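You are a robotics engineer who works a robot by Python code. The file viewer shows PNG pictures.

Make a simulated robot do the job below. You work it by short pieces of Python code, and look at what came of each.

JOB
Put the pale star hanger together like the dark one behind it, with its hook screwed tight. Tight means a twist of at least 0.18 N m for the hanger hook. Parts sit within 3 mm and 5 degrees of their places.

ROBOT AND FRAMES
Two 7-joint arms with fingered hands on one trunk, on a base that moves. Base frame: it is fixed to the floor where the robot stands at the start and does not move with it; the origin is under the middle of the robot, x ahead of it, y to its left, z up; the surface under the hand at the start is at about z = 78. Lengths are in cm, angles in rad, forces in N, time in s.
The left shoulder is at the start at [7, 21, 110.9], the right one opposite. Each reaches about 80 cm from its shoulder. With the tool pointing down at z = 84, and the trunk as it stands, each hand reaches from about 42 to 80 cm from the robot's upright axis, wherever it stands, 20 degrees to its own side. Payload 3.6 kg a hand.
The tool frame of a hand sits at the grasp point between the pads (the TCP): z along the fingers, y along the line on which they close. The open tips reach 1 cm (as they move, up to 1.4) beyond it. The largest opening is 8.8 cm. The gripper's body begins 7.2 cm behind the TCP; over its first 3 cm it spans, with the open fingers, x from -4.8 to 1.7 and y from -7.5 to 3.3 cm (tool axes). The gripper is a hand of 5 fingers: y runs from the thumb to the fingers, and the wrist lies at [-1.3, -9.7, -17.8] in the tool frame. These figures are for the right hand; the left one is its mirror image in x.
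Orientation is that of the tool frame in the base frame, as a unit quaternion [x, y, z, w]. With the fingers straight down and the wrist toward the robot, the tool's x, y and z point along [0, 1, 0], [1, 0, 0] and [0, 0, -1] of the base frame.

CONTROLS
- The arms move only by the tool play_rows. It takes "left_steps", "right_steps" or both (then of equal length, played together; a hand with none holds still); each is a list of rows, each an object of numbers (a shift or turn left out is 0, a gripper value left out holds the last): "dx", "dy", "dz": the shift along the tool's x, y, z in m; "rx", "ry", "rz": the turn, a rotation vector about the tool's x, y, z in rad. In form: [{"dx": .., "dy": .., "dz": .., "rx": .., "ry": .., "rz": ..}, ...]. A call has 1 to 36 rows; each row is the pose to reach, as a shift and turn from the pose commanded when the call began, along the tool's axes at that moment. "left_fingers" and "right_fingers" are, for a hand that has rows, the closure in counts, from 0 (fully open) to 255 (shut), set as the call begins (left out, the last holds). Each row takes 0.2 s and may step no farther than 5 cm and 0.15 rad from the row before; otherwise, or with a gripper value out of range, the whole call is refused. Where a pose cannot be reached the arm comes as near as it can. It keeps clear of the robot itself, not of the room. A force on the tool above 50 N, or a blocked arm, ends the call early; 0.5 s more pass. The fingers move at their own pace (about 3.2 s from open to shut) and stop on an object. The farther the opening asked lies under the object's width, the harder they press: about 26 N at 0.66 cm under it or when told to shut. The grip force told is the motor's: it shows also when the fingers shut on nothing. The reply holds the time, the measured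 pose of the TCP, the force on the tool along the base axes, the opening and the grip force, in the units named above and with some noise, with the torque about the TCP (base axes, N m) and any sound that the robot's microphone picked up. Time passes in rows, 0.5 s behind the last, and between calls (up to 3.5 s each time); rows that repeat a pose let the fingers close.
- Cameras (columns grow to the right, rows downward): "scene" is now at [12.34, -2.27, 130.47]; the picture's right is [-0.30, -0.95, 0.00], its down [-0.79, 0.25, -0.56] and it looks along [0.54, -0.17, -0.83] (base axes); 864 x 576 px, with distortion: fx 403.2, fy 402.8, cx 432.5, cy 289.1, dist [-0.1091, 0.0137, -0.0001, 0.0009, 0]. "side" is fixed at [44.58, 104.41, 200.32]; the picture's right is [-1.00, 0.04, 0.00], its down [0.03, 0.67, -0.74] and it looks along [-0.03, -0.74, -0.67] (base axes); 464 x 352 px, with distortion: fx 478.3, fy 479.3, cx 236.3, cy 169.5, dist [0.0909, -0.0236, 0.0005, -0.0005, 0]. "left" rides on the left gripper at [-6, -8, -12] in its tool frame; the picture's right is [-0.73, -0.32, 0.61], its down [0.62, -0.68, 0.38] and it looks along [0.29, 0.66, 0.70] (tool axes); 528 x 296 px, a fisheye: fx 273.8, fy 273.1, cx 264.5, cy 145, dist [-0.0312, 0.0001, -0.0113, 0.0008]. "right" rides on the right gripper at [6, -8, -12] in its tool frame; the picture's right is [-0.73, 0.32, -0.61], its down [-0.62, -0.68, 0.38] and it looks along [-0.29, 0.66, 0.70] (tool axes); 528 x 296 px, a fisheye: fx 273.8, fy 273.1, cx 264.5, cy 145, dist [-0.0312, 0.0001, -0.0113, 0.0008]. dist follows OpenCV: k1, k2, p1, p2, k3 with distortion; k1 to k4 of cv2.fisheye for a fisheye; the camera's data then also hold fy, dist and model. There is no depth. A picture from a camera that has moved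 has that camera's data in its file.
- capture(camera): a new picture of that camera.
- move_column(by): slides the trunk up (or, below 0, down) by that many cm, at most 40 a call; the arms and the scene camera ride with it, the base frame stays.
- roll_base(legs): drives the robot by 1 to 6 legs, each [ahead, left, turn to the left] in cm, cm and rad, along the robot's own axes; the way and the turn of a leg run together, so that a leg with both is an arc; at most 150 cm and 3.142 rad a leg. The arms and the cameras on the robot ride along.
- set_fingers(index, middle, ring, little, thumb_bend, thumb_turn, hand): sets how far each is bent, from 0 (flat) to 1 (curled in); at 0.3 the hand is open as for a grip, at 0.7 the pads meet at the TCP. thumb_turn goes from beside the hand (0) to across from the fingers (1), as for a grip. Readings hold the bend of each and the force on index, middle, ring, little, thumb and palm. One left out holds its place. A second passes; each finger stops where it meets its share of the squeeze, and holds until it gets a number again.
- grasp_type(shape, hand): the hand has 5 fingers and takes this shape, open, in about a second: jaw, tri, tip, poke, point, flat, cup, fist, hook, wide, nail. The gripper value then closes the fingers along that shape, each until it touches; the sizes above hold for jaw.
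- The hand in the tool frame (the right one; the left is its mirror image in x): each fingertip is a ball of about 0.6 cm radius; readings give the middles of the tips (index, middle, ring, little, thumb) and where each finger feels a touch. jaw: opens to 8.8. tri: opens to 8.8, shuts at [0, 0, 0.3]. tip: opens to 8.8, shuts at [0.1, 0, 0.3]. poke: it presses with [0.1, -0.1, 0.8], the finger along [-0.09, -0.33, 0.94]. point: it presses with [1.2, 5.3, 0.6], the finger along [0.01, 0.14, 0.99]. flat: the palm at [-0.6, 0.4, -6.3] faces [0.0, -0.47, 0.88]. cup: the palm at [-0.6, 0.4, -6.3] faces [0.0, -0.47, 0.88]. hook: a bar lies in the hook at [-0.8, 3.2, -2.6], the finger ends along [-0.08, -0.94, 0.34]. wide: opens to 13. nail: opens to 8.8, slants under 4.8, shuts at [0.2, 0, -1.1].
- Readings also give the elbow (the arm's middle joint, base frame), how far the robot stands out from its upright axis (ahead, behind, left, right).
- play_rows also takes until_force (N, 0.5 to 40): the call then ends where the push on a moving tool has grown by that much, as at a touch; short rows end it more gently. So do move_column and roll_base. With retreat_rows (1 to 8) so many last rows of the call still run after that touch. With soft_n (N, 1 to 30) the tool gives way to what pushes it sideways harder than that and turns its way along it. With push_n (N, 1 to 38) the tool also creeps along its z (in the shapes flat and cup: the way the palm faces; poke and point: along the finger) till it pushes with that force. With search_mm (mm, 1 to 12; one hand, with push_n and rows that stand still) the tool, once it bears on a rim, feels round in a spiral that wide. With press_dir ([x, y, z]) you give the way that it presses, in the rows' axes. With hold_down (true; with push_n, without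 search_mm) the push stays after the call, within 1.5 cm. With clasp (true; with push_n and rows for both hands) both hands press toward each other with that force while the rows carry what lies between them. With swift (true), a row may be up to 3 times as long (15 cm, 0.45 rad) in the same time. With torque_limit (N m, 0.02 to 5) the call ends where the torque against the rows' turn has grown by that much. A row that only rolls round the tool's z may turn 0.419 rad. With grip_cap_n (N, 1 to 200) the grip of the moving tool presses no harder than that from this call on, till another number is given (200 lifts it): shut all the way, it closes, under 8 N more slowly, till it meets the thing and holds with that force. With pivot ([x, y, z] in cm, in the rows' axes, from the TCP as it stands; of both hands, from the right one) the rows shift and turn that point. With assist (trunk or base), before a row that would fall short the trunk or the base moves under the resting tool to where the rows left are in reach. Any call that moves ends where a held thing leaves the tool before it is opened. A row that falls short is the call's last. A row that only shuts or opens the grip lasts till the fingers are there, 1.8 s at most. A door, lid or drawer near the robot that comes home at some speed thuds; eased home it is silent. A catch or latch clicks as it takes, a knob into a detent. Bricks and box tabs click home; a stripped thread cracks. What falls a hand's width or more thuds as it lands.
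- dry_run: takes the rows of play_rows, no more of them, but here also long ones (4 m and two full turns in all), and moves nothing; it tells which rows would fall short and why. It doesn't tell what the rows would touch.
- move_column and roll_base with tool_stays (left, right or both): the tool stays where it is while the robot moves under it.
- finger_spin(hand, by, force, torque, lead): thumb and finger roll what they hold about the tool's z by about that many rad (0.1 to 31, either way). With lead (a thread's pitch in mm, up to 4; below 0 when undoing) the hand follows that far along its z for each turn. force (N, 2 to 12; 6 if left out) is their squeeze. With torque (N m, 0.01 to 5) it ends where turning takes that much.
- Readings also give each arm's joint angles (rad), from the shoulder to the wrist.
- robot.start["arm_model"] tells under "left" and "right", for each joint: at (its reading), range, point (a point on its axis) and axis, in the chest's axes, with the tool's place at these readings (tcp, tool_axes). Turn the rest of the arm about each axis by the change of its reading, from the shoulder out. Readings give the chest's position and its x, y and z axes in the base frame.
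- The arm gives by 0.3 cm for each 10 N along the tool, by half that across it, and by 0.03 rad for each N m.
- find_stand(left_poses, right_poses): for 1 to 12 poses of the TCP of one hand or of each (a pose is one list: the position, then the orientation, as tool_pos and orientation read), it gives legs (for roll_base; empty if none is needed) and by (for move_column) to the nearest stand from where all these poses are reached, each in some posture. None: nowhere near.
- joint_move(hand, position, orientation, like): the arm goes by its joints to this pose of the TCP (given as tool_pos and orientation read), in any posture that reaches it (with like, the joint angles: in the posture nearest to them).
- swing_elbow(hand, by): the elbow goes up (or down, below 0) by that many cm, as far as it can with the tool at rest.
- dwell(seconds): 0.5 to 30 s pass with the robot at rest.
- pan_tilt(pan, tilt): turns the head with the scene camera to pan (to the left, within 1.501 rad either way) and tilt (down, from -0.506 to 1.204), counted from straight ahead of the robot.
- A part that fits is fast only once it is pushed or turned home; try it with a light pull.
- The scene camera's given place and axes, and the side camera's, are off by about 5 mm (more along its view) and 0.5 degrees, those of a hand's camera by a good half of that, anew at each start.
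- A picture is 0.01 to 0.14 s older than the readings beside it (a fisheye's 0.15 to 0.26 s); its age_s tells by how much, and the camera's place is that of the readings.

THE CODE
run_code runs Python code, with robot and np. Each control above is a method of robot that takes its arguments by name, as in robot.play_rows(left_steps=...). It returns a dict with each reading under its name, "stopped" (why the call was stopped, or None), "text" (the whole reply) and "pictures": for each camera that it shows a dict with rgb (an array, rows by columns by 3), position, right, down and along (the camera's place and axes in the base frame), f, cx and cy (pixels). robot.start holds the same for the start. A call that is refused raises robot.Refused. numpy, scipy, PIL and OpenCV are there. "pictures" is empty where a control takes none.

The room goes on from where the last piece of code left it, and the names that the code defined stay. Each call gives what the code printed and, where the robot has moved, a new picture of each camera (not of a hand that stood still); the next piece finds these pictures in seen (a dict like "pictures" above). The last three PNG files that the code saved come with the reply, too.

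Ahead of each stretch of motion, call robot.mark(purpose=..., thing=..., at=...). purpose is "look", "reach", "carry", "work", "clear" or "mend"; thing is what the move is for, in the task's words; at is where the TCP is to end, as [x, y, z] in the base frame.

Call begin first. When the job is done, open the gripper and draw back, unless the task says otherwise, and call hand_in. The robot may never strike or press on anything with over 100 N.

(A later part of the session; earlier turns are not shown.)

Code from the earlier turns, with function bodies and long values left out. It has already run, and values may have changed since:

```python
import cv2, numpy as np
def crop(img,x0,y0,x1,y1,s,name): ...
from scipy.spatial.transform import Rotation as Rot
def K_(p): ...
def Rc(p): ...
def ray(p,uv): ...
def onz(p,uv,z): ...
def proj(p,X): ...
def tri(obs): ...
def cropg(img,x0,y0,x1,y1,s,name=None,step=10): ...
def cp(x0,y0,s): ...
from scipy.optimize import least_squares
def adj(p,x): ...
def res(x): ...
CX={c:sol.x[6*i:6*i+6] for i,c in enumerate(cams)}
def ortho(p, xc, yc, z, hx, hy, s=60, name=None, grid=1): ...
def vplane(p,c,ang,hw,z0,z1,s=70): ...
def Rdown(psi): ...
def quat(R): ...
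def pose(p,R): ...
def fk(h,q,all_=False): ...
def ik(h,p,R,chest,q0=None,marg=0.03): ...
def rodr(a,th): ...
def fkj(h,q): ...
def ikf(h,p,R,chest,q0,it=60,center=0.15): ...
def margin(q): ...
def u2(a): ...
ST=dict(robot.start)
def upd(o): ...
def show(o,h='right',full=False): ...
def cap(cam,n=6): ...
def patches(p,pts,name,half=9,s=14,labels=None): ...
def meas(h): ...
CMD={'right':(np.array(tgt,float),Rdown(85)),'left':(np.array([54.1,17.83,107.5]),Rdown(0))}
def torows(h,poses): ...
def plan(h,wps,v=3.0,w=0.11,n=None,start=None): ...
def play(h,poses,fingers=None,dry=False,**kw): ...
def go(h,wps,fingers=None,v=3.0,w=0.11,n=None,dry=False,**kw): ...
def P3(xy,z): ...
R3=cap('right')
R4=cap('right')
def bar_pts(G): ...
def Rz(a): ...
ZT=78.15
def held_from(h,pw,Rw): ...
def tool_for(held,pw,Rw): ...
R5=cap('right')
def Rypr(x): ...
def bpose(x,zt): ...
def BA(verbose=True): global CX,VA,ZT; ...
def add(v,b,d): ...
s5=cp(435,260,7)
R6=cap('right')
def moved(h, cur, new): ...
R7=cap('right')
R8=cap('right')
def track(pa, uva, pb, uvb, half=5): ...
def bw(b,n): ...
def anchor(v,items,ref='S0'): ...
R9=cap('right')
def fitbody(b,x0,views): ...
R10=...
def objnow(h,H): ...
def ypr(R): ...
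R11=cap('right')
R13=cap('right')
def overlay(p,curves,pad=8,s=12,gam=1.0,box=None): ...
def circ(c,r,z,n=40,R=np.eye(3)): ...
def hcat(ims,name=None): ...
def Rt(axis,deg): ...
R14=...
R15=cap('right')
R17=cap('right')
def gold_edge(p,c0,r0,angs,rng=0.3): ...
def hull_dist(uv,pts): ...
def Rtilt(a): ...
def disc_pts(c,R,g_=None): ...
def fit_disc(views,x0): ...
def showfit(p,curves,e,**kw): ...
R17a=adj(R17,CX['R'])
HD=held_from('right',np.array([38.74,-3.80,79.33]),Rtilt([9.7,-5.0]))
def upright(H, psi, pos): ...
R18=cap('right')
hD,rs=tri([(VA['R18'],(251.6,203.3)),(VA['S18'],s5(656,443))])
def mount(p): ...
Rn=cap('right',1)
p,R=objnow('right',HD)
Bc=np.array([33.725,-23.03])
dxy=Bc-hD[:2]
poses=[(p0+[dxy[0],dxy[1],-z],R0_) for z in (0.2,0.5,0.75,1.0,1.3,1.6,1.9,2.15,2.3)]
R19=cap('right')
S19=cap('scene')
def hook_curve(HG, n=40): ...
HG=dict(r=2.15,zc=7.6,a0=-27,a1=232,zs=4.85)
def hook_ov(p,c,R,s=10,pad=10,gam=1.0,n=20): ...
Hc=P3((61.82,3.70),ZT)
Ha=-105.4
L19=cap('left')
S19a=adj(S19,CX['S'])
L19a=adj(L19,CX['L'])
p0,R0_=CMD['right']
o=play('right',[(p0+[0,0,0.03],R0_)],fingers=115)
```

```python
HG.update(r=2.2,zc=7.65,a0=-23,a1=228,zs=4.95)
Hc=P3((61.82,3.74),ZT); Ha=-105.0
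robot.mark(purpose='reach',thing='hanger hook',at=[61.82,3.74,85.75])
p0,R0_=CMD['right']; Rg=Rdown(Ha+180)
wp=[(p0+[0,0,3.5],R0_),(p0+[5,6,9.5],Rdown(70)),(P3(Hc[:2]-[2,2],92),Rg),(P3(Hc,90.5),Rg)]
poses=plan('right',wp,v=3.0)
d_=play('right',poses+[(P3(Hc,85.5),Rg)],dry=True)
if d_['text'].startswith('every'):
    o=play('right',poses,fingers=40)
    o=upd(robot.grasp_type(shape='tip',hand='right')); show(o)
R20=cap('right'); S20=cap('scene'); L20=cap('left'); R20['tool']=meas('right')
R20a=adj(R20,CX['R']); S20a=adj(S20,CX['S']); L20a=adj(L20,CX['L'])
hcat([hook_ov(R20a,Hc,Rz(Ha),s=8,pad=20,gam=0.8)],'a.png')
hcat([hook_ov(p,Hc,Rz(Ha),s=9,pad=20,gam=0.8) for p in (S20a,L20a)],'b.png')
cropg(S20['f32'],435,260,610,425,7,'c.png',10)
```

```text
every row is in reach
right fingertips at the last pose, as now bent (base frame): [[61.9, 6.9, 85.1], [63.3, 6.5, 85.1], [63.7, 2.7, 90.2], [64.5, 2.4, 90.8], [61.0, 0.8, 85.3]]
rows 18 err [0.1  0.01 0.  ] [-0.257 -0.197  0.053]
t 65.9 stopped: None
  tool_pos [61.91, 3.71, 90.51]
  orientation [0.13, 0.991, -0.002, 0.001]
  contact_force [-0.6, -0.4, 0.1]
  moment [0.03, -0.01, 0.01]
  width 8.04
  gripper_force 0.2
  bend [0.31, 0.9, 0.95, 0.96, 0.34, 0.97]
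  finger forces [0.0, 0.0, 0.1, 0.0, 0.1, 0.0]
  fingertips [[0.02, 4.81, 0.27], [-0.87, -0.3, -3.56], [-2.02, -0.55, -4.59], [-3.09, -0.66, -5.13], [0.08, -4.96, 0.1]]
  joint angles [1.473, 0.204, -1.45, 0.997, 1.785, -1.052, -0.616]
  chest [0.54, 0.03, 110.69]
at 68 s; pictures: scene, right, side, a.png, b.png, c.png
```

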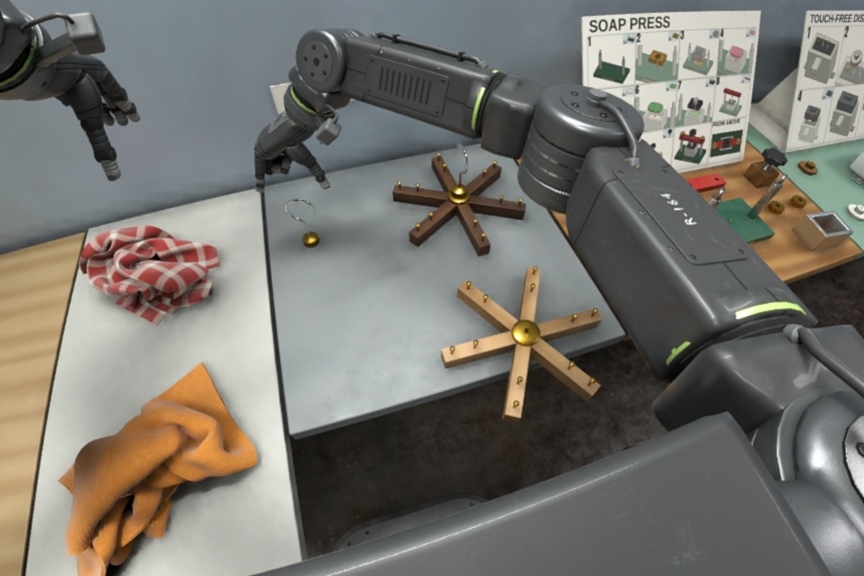

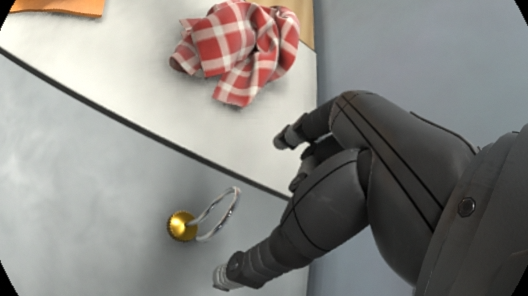

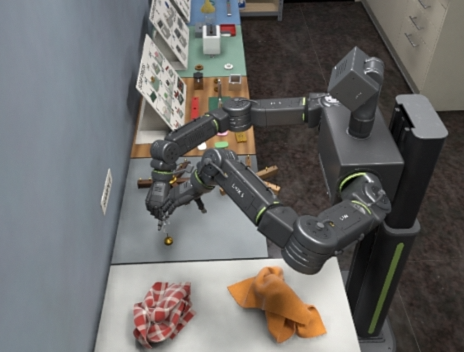

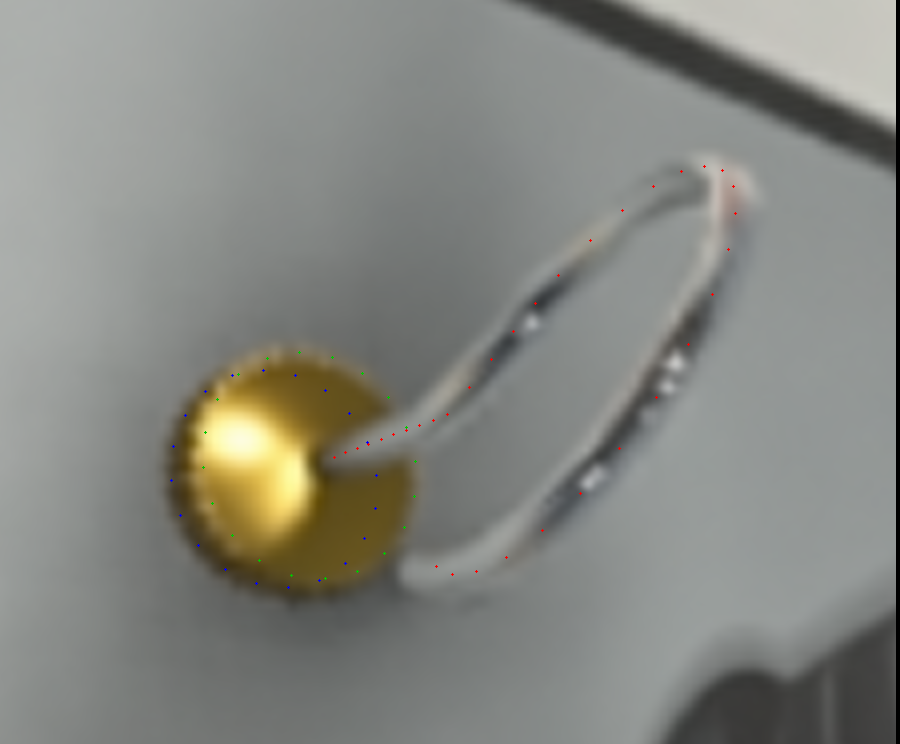

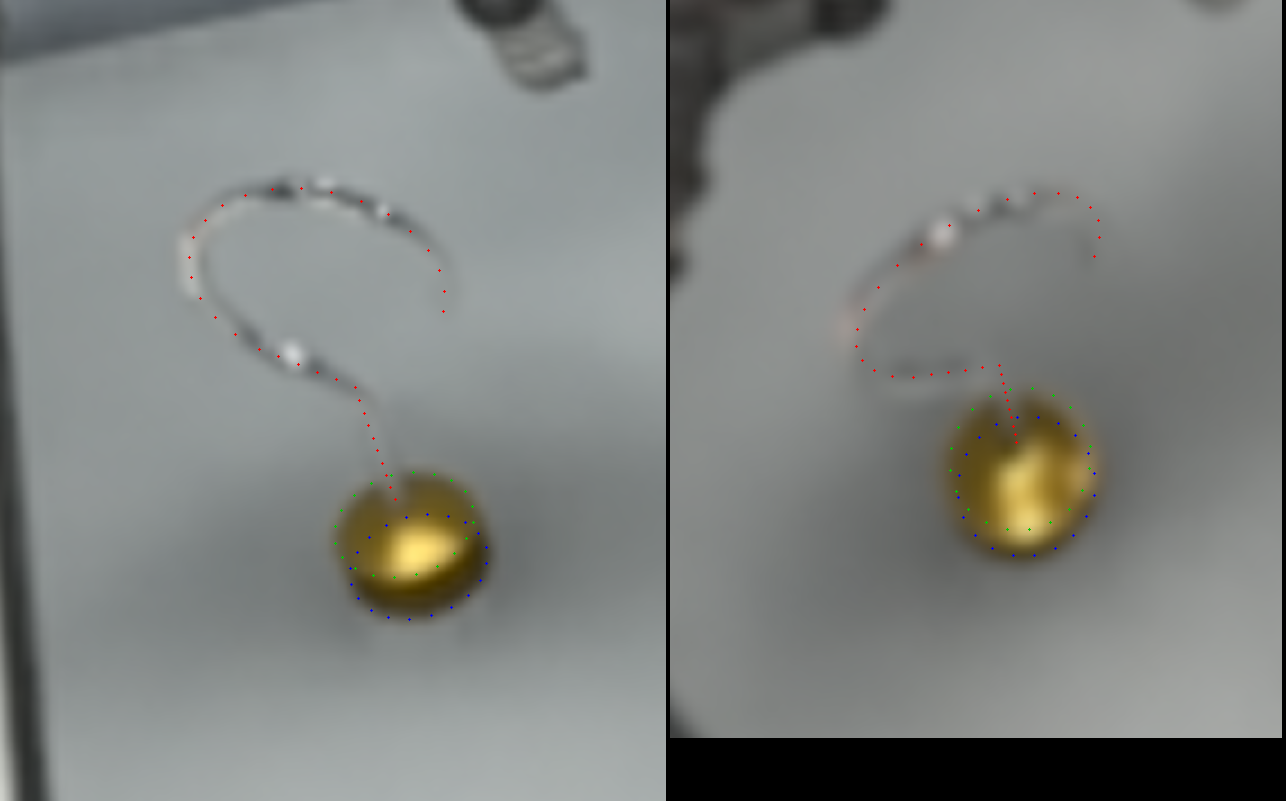

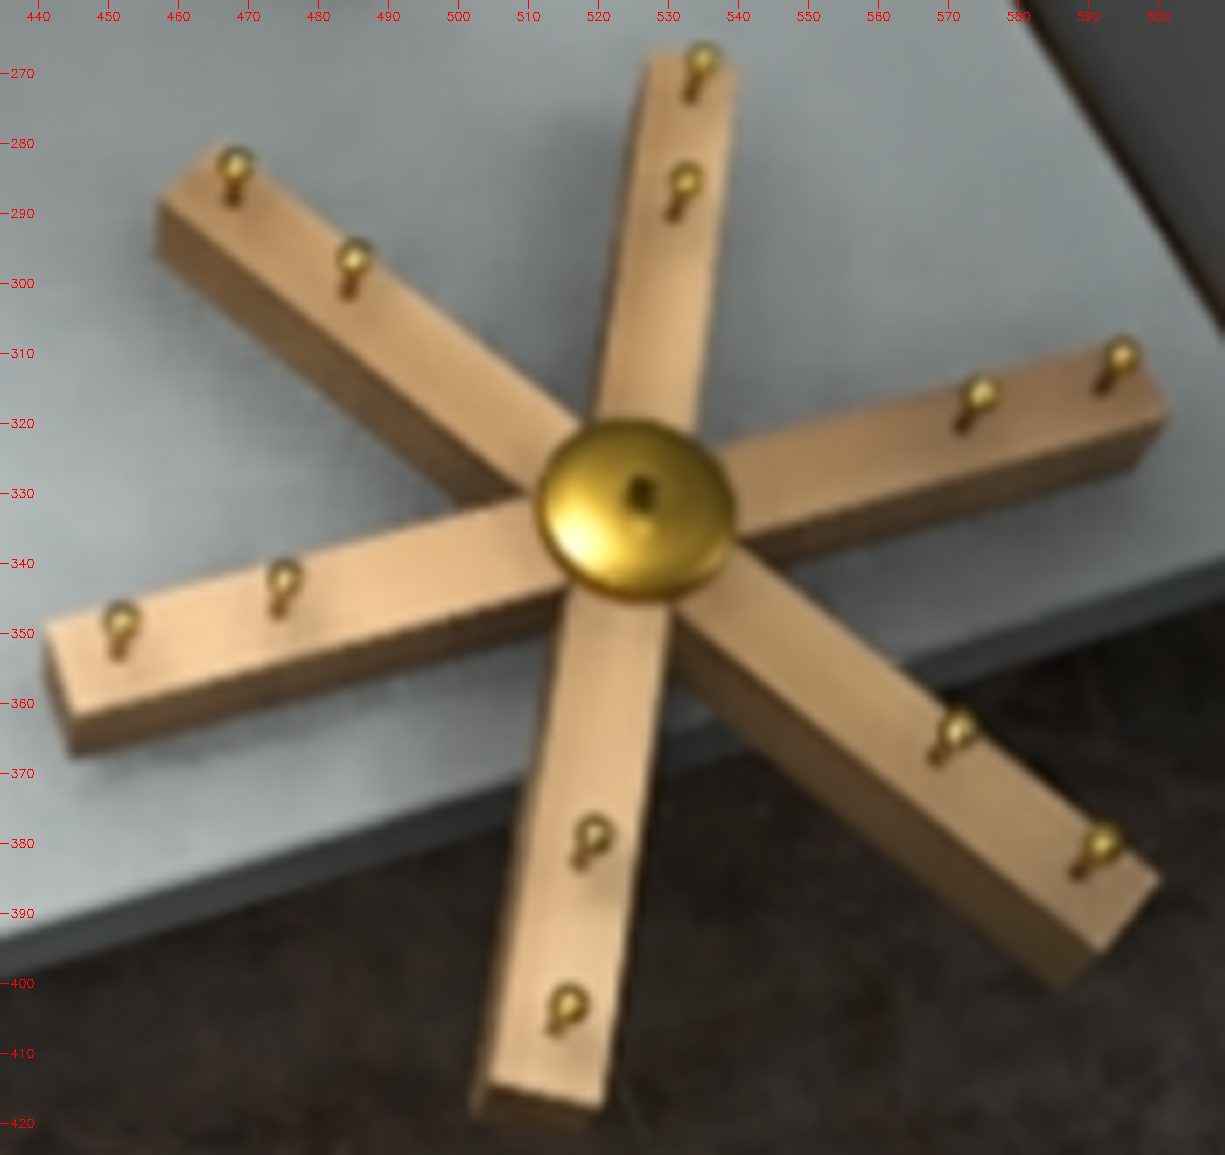

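```python
def planeview(p,o,eu,ev,u0,u1,v0,v1,s=60,gam=0.6,extra=None):
    H=int((v1-v0)*s);W=int((u1-u0)*s)
    V,U=np.meshgrid(v0+(np.arange(H)+0.5)/s,u0+(np.arange(W)+0.5)/s,indexing='ij')
    pts=o+U.reshape(-1,1)*eu+V.reshape(-1,1)*ev
    uv=proj(p,pts).reshape(H,W,2).astype(np.float32)
    im=np.clip(cv2.remap((255*(p['f32']/255)**gam).astype(np.float32),uv[...,0],uv[...,1],cv2.INTER_CUBIC),0,255).astype(np.uint8).copy()
    for v in np.arange(np.ceil(v0),v1):
        for u in np.arange(np.ceil(u0),u1): cv2.circle(im,(int((u-u0)*s),int((v-v0)*s)),1 if (u or v) else 3,(0,0,255),-1)
    if extra is not None:
        for u,v in extra: cv2.circle(im,(int((u-u0)*s),int((v-v0)*s)),2,(255,0,0),-1)
    return im
t_,R_=meas('right')
ring=[(2.2*np.cos(a),0.15+2.2*np.sin(a)) for a in np.linspace(0,6.28,40)]+[(f[1],f[2]) for f in ST['right_fingertips']]
hcat([planeview(p,t_+R_[:,0]*x,R_[:,1],R_[:,2],-6,6,-8,2,58,extra=ring) for p,x in ((R20a,-0.87),(S20a,-0.87))],'a.png')
hcat([planeview(p,t_+R_[:,0]*x,R_[:,1],R_[:,2],-6,6,-8,2,58,extra=ring) for p,x in ((R20a,0),(S20a,0))],'b.png')
cropg(255*(L20['f32']/255)**0.6,340,20,528,170,7,'c.png')
```

```text
at 68 s; pictures: a.png, b.png, c.png
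```

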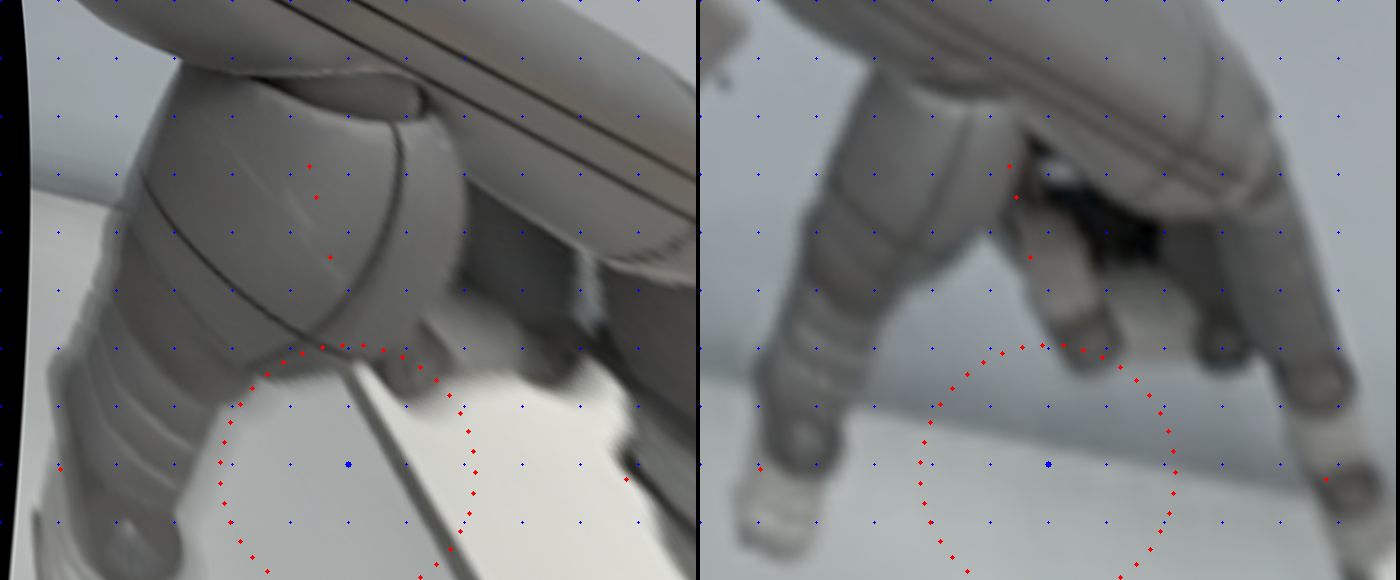

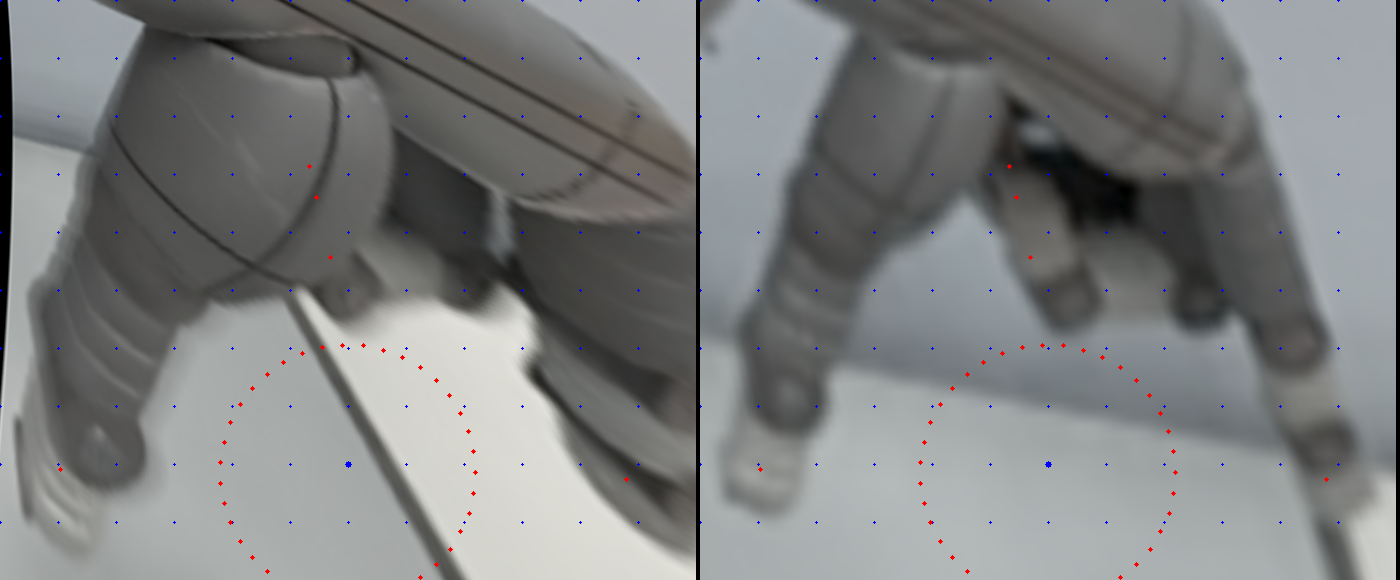

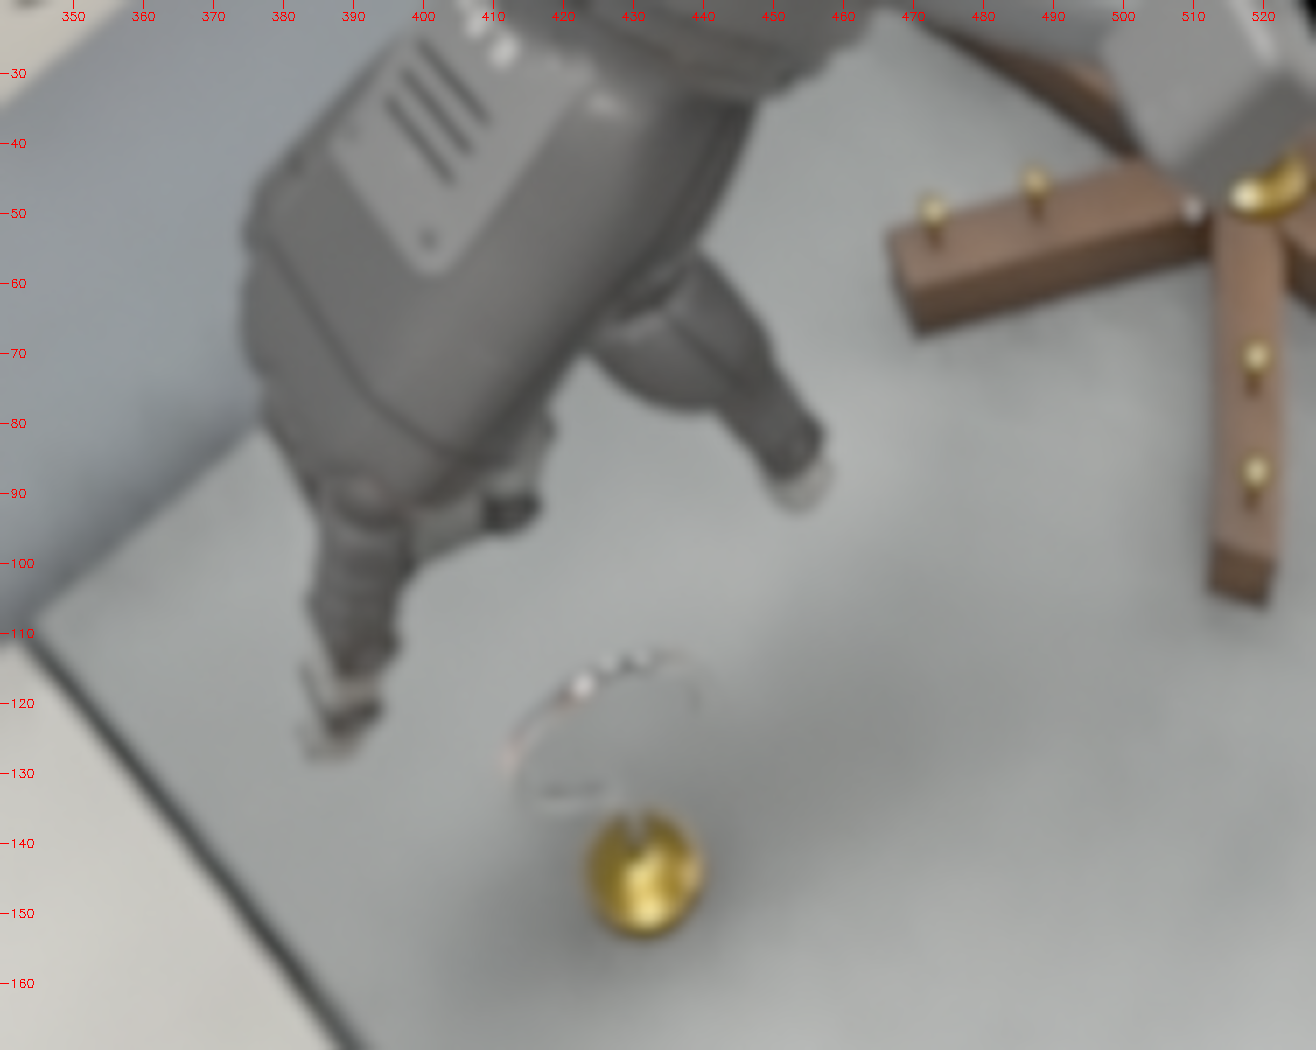

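```python
TIL=Rt('y',7)
print((Rdown(75)@TIL)[:,0])
if (Rdown(75)@TIL)[2,0]<0: TIL=Rt('y',-7)
Rg=Rdown(75)@TIL
PIN=np.array([0.03,-0.03,0.26])
pg=P3((61.82,3.72),85.62)-Rg@PIN
poses=plan('right',[(pg,Rg)],v=1.0,w=0.05)
d_=play('right',poses,dry=True)
if d_['text'].startswith('every'):
    o=play('right',poses,fingers=80); show(o)
R21=cap('right'); S21=cap('scene'); L21=cap('left'); R21['tool']=meas('right')
R21a=adj(R21,CX['R']); S21a=adj(S21,CX['S']); L21a=adj(L21,CX['L'])
def tips(h='right'):
    t_,R_=meas(h); return t_+np.array(ST[h+'_fingertips'])@R_.T
print(tips()[[0,4]], P3(Hc,85.6)+2.2*np.r_[u2(75),0], P3(Hc,85.6)-2.2*np.r_[u2(75),0])
def hook_ov(p,c,R,s=10,pad=10,gam=1.0,n=20):
    return overlay(p,[c+hook_curve(HG,n)@R.T,circ(c,1.38,0,20,R),circ(c,1.38,1.2,20,R),tips()[[0,4]]],pad=pad,s=s,gam=gam)
hcat([hook_ov(R21a,Hc,Rz(Ha),s=8,pad=20,gam=0.8)],'a.png')
hcat([hook_ov(p,Hc,Rz(Ha),s=9,pad=15,gam=0.8) for p in (S21a,L21a)],'b.png')
```

```text
[-0.959  0.257  0.122]
every row is in reach
right fingertips at the last pose, as now bent (base frame): [[63.0, 8.4, 85.5], [62.9, 3.2, 89.7], [64.3, 2.5, 90.1], [65.3, 2.2, 90.6], [60.6, -1.1, 85.7]]
rows 6 err [ 0.043  0.027 -0.204] [0.041 0.162 0.266]
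t 71.9 stopped: None
  tool_pos [61.93, 3.76, 85.67]
  orientation [0.128, 0.99, 0.008, -0.062]
  contact_force [0.3, 0.7, 0.7]
  moment [0.01, 0.0, -0.01]
  width 7.12
  gripper_force 5.3
  bend [0.38, 0.93, 0.95, 0.96, 0.41, 1.0]
  finger forces [0.0, 0.0, 0.0, 0.1, 0.0, 0.0]
  fingertips [[-0.04, 3.66, 0.56], [-0.63, -0.36, -3.96], [-2.11, -0.67, -4.62], [-3.1, -0.63, -5.17], [0.05, -3.64, 0.39]]
  joint angles [1.388, 0.108, -1.433, 0.75, 1.892, -1.105, -0.778]
  chest [0.45, 0.08, 110.82]
  * right joints allow a turn about the tool's z of [2.094, -0.175]
[[62.832  7.307 85.109]
 [60.909  0.265 85.289]] [62.389  5.865 85.6  ] [61.251  1.615 85.6  ]
at 73 s; pictures: scene, right, side, a.png, b.png
```

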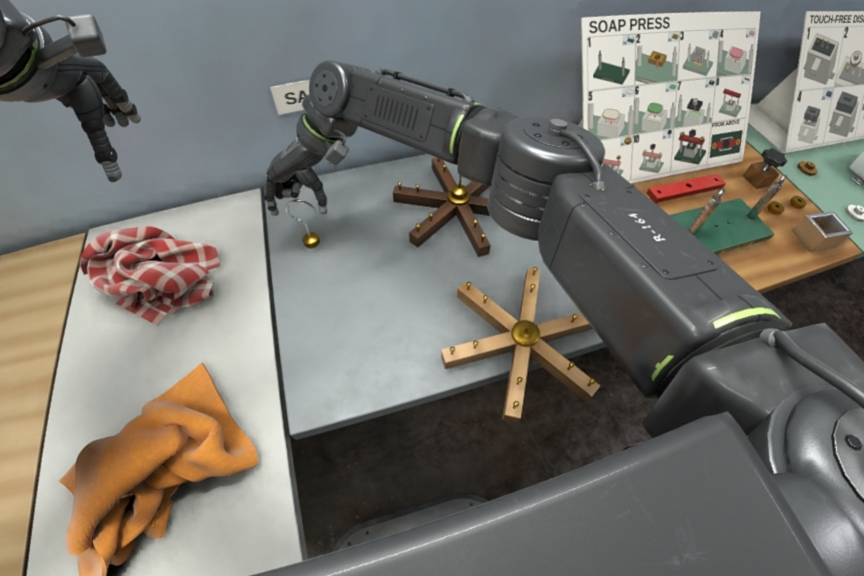

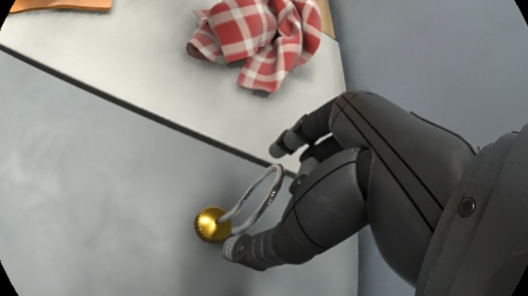

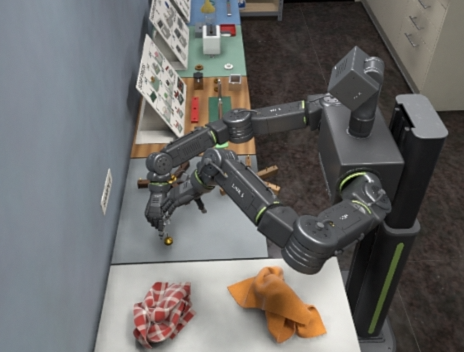

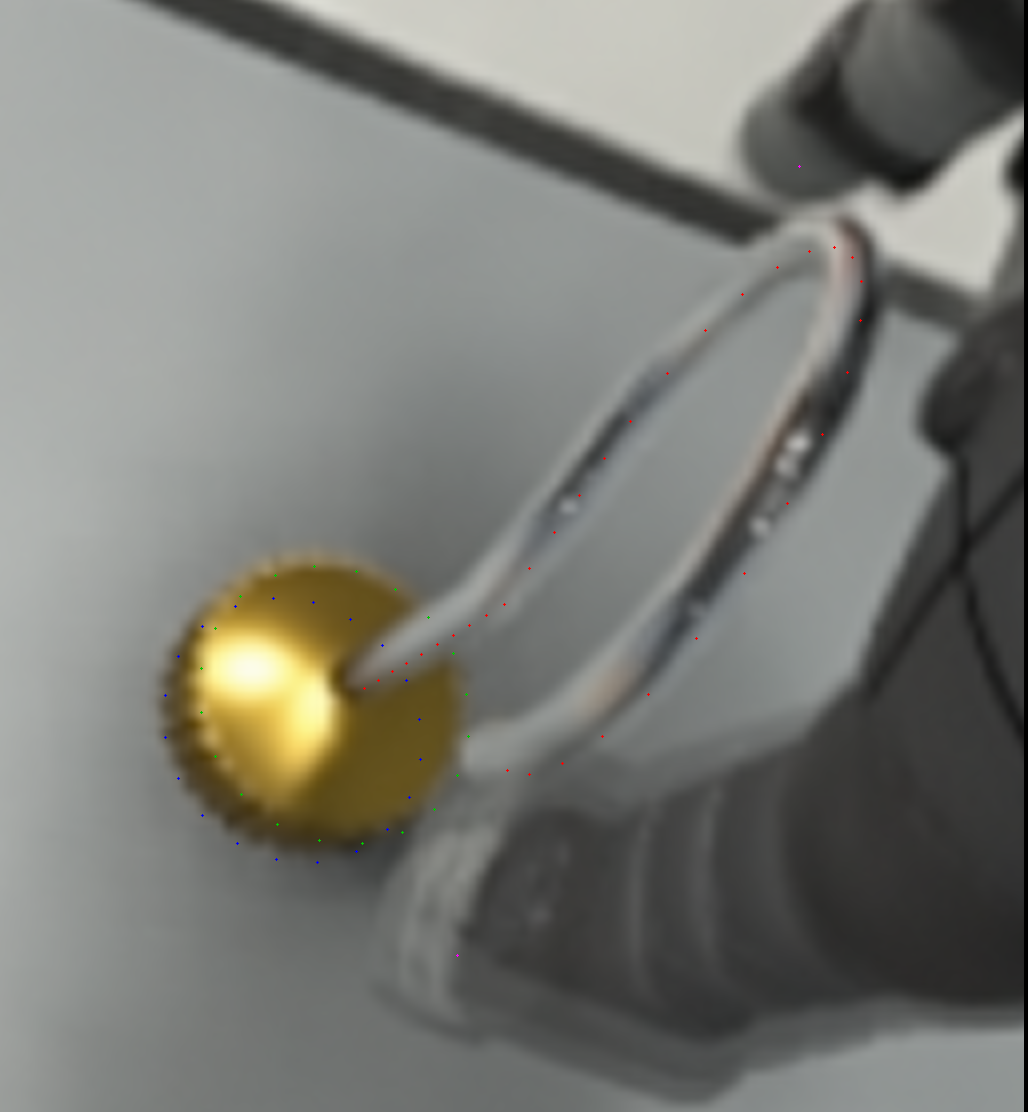

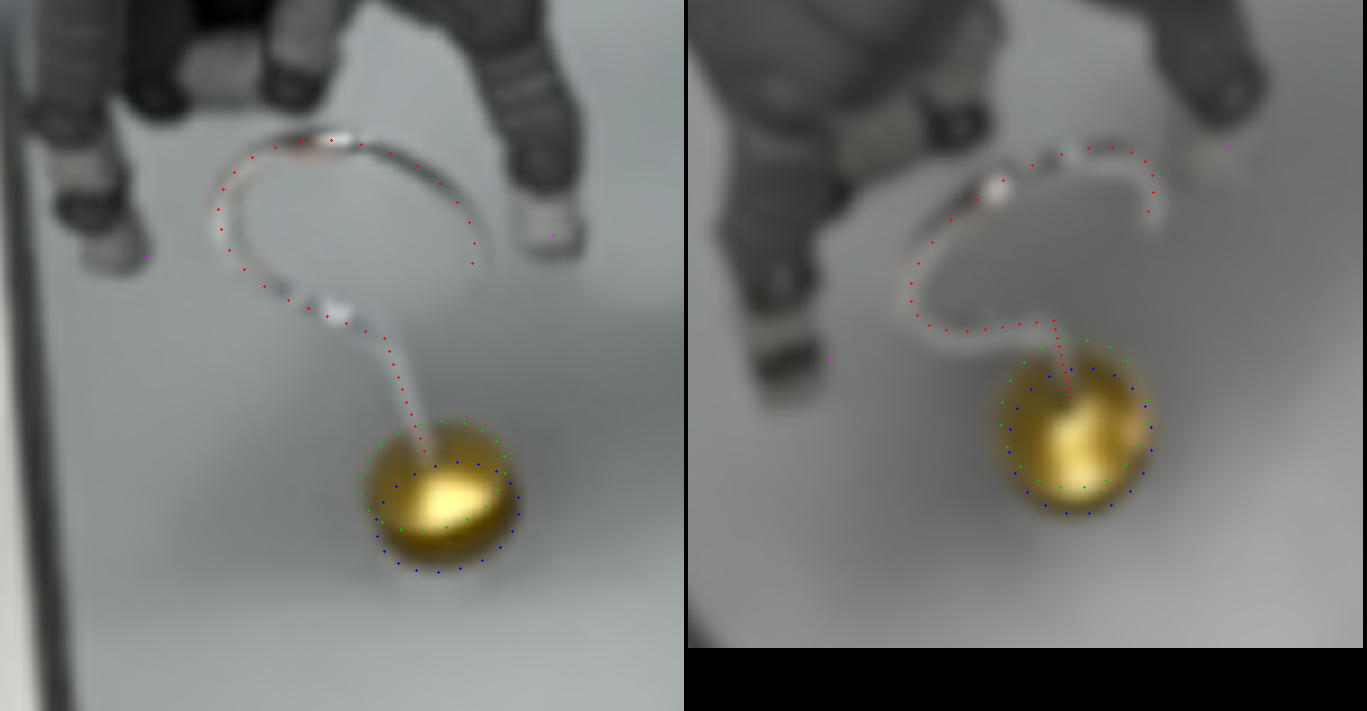

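```python
ms=[mount(p) for p in (R3,R4,R5,R6,R7,R8,R9,R10,R11,R13,R14,R15,R17,R18,R19,R20)]
MP=np.mean([m[0] for m in ms],0); MR=Rot.from_matrix([m[1] for m in ms]).mean().as_matrix(); print(MP)
def tool_of(p):
    R=Rc(p).T@MR; return np.array(p['position'])-R@MP,R
R22=cap('right'); S22=cap('scene'); L22=cap('left')
R22a=adj(R22,CX['R']); S22a=adj(S22,CX['S']); L22a=adj(L22,CX['L'])
print(tool_of(R22)[0],CMD['right'][0],R22['possd'])
play('right',[CMD['right']],dry=True)
t_,R_=tool_of(R22)
cv=(Hc+hook_curve(HG,20)@Rz(Ha).T)
loc=(cv-t_)@R_; print(loc[[0,2,9,15,16]])
hcat([planeview(p,t_,R_[:,1],Rdown(75)[:,2],-5,5,-4,5,46,extra=[((q-t_)@R_[:,1],t_[2]-q[2]) for q in cv]) for p in (R22a,S22a,L22a)],'b.png')
cropg(255*(R22['f32']/255)**0.8,185,125,315,275,8,'a.png',10)
```

```text
[  5.903  -7.908 -12.086]
[61.86   3.936 85.755] [61.887  3.733 85.874] [0. 0. 0.]
every row is in reach
right fingertips at the last pose, as now bent (base frame): [[62.9, 7.6, 85.5], [62.9, 3.1, 89.7], [64.3, 2.5, 90.1], [65.2, 2.2, 90.6], [60.9, 0.3, 85.5]]
[[-0.14  -2.223  1.037]
 [-0.015 -2.396  0.055]
 [ 0.239  0.023 -1.991]
 [-0.015  1.992 -0.008]
 [-0.079  1.977  0.494]]
at 73 s; pictures: scene, side, b.png, a.png
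```

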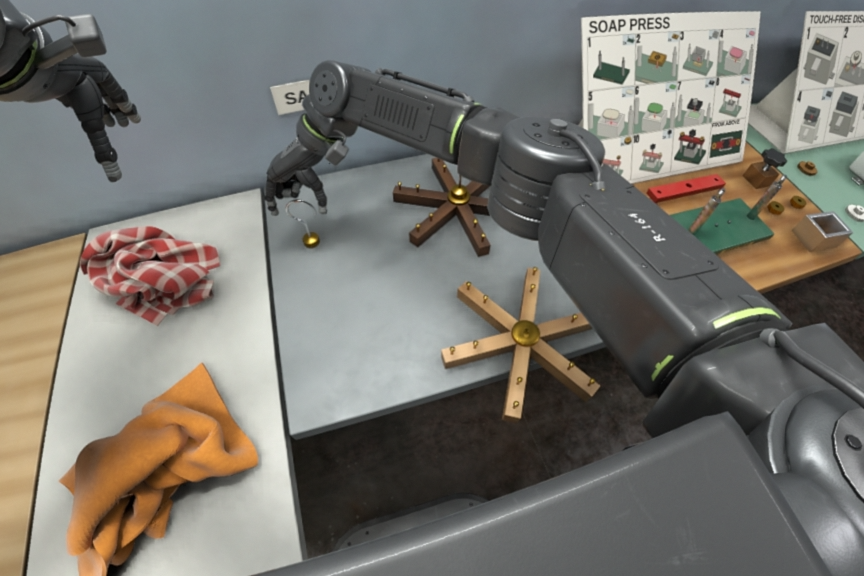

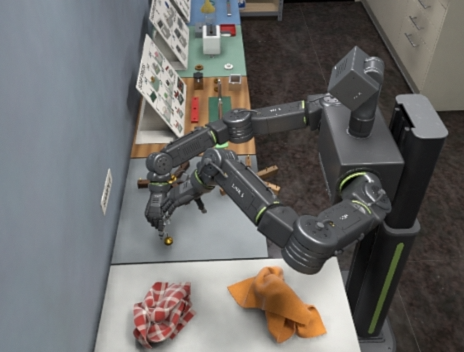

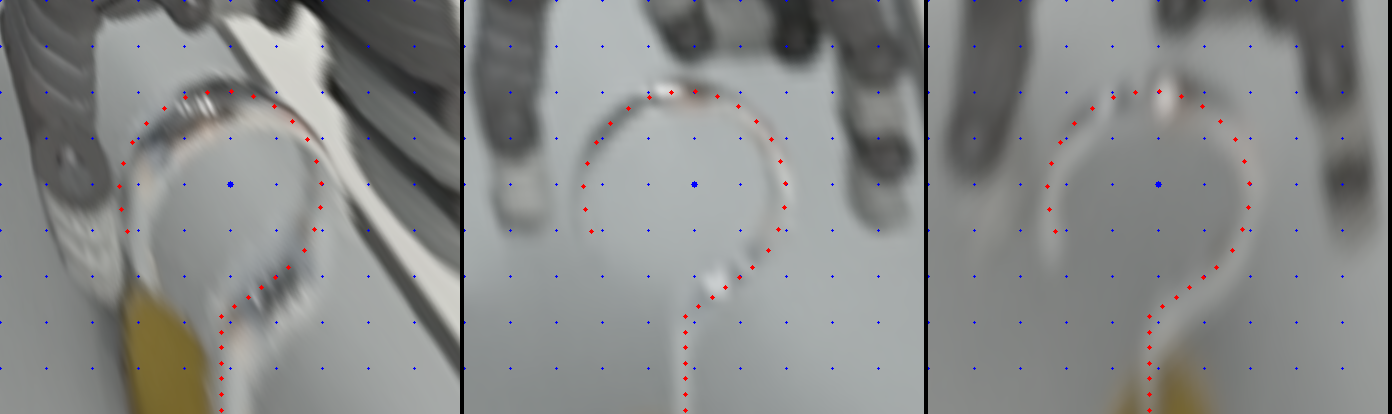

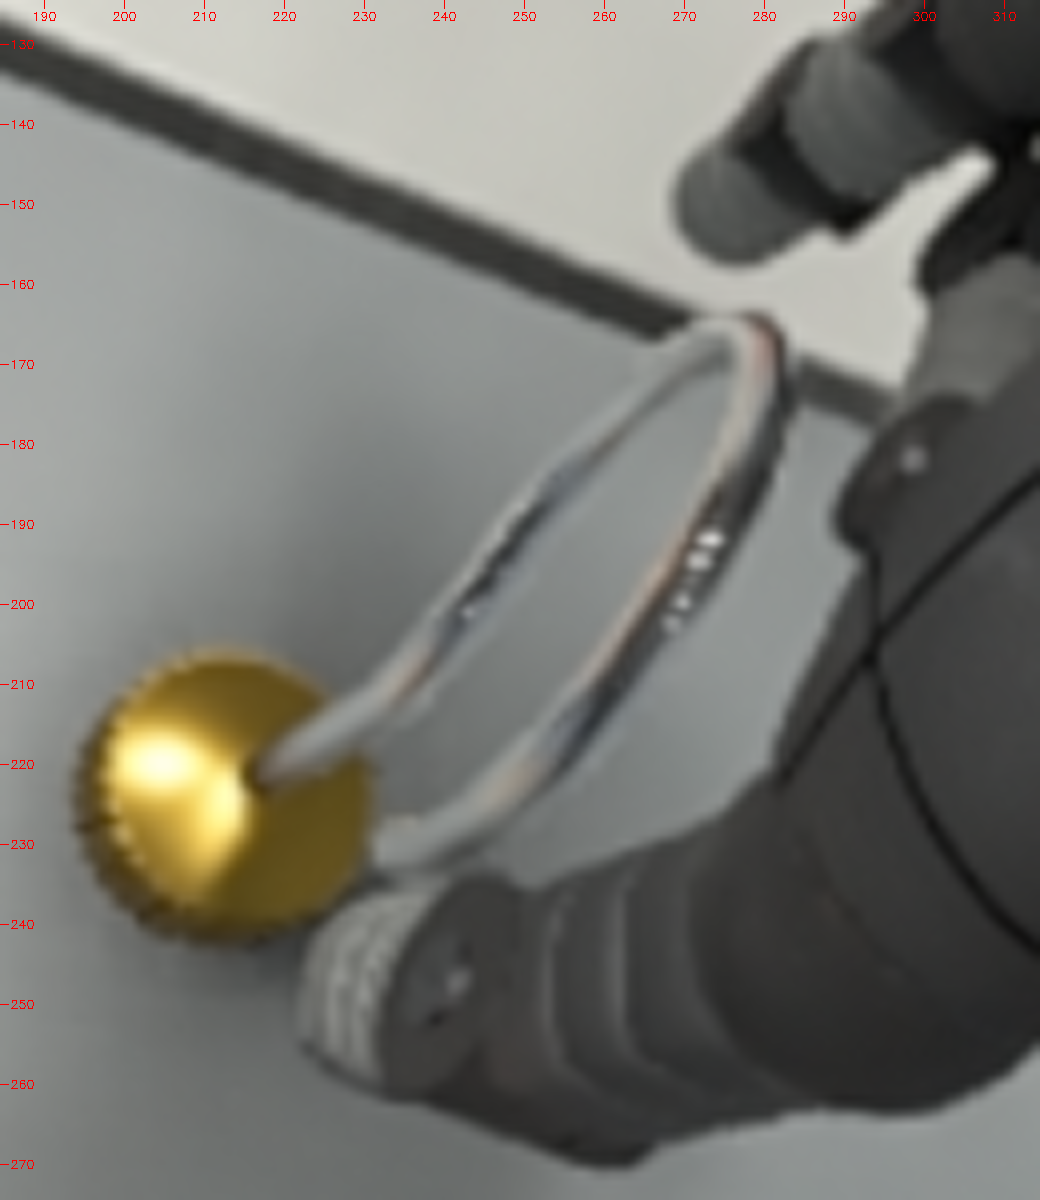

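```python
def curve_dist(uv,pts):
    A=uv[:-1][None];B=uv[1:][None];Pp=np.array(pts)[:,None]
    d=B-A; t=np.clip(((Pp-A)*d).sum(-1)/((d*d).sum(-1)+1e-9),0,1); e=Pp-(A+t[...,None]*d); n=np.linalg.norm(e,axis=-1); i=n.argmin(1); k=np.arange(len(i))
    return n[k,i]*np.sign(d[0,i,0]*e[k,i,1]-d[0,i,1]*e[k,i,0])
r22=cp(185,125,8)
w22=[r22(*q) for q in [(310,742),(370,712),(420,665),(470,592),(520,525),(580,462),(640,400),(690,352),(735,332),(765,350),(768,400),(750,470),(700,550),(650,635),(590,715),(520,785),(450,832),(400,845)]]
HG['a0']=-40
def ov_pix(p,c,R,s,pad,n=20,withtips=False):
    al=np.vstack([proj(p,x) for x in [c+hook_curve(dict(HG,a0=-23),n)@R.T,circ(c,1.32,0,20,R),circ(c,1.32,1.2,20,R)]])
    x0,y0=np.floor(al.min(0)-pad).astype(int); return cp(x0,y0,s)
r20=ov_pix(R20a,Hc,Rz(Ha),8,20)
w20=[r20(*q) for q in [(370,447),(420,425),(460,392),(500,345),(550,292),(600,245),(650,200),(700,172),(735,190),(735,240),(700,320),(660,395),(610,460),(560,515),(510,558),(460,578),(420,572)]]
nut22=r22(242,790); nut20=r20(305,468)
def f(x,g_):
    out=[]
    for p,w,n,o_ in ((R22a,w22,nut22,x[0:3]),(R20a,w20,nut20,x[4:7])):
        out+=list(curve_dist(proj(p,o_+hook_curve(g_,40)@Rz(x[3]).T),w))+list(2*(proj(p,o_+[0,0,1.2])[0]-n))+[(o_[2]-ZT)/0.1*0.4]
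    return np.array(out)
s=least_squares(lambda x:np.r_[f(x,dict(HG,r=x[7],zc=x[8],a1=x[9],zs=x[10])),(x[7]-2.2)/0.1*.4,(x[8]-7.65)/0.1*.4,(x[9]-228)/10*.4,(x[10]-4.95)/0.2*.4],np.r_[Hc,Ha,Hc,2.2,7.65,228,4.95]); print(s.x,s.fun.std())
t_,R_=tool_of(R22)
cen=s.x[:3]+[0,0,s.x[8]]; e=s.x[7]*np.r_[u2(s.x[3]),0]
print('ring in tool',(cen-t_)@R_,(cen-e-t_)@R_,(cen+e-t_)@R_)
# fingertip seen in the hand camera, on its known height
d=ray(R22a,r22(738,205))[0]@R_; o_=(np.array(R22a['position'])-t_)@R_
for z in (0.25,0.4): print('index',o_+d*(z-o_[2])/d[2])
d=ray(R22a,r22(400,985))[0]@R_
for z in (0.25,0.4): print('thumb',o_+d*(z-o_[2])/d[2])
```

```text
[  61.756    3.853   77.83  -107.128   61.735    3.63    78.007    2.226
    7.703  230.524    4.754] 0.3539866635195981
ring in tool [ 0.05  -0.107  0.229] [-0.036  2.117  0.215] [ 0.136 -2.331  0.244]
index [0.001 3.839 0.25 ]
index [-0.073  3.984  0.4  ]
thumb [ 0.006 -3.365  0.25 ]
thumb [-0.067 -3.309  0.4  ]
at 73 s; pictures: none, as the robot has not moved
```

```python
HG.update(r=2.22,zc=7.68,a1=230,zs=4.8)
p0,R0_=CMD['right']
tp=(p0+R0_@[0.03,-0.15,0],Rz(-1.0)@R0_)
o=play('right',[tp]*7,fingers=255,grip_cap_n=6); show(o)
R23=cap('right',2); R23=cap('right'); S23=cap('scene'); L23=cap('left')
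R23a=adj(R23,CX['R']); S23a=adj(S23,CX['S']); L23a=adj(L23,CX['L'])
cropg(255*(R23['f32']/255)**0.8,185,125,315,275,8,'a.png',10)
hcat([hook_ov(p,Hc,Rz(Ha),s=9,pad=15,gam=0.8) for p in (S23a,L23a)],'b.png')
```

```text
rows 7 err [ 0.03  -0.076 -0.238] [-0.138  0.201  0.109]
t 74.8 stopped: stopped in row 7 (right hand): the held thing left the tool; the commanded pose is now the measured one
  tool_pos [61.85, 3.52, 85.64]
  orientation [0.138, 0.988, 0.007, -0.062]
  contact_force [0.0, 0.8, -0.7]
  moment [0.01, 0.0, 0.03]
  width 2.62
  gripper_force 0.2
  bend [0.64, 0.98, 0.99, 1.0, 0.58, 1.0]
  finger forces [0.0, 0.1, 0.1, 0.0, 0.0, 0.0]
  fingertips [[0.15, 1.32, 0.2], [-0.71, -0.3, -4.54], [-2.12, -0.59, -5.16], [-3.0, -0.59, -5.72], [0.1, -1.56, 0.06]]
  joint angles [1.388, 0.124, -1.436, 0.777, 1.883, -1.091, -0.749]
  chest [0.45, 0.08, 110.82]
  * left_mean force [-0.22, 0.01, 0.12]
  * right_mean force [0.09, 0.02, 0.11]
  * right joints allow a turn about the tool's z of [2.094, -0.175]
  * stopped in row 7 (right hand) the held thing left the tool; the commanded pose is now the measured one
at 76 s; pictures: scene, right, side, a.png, b.png
```

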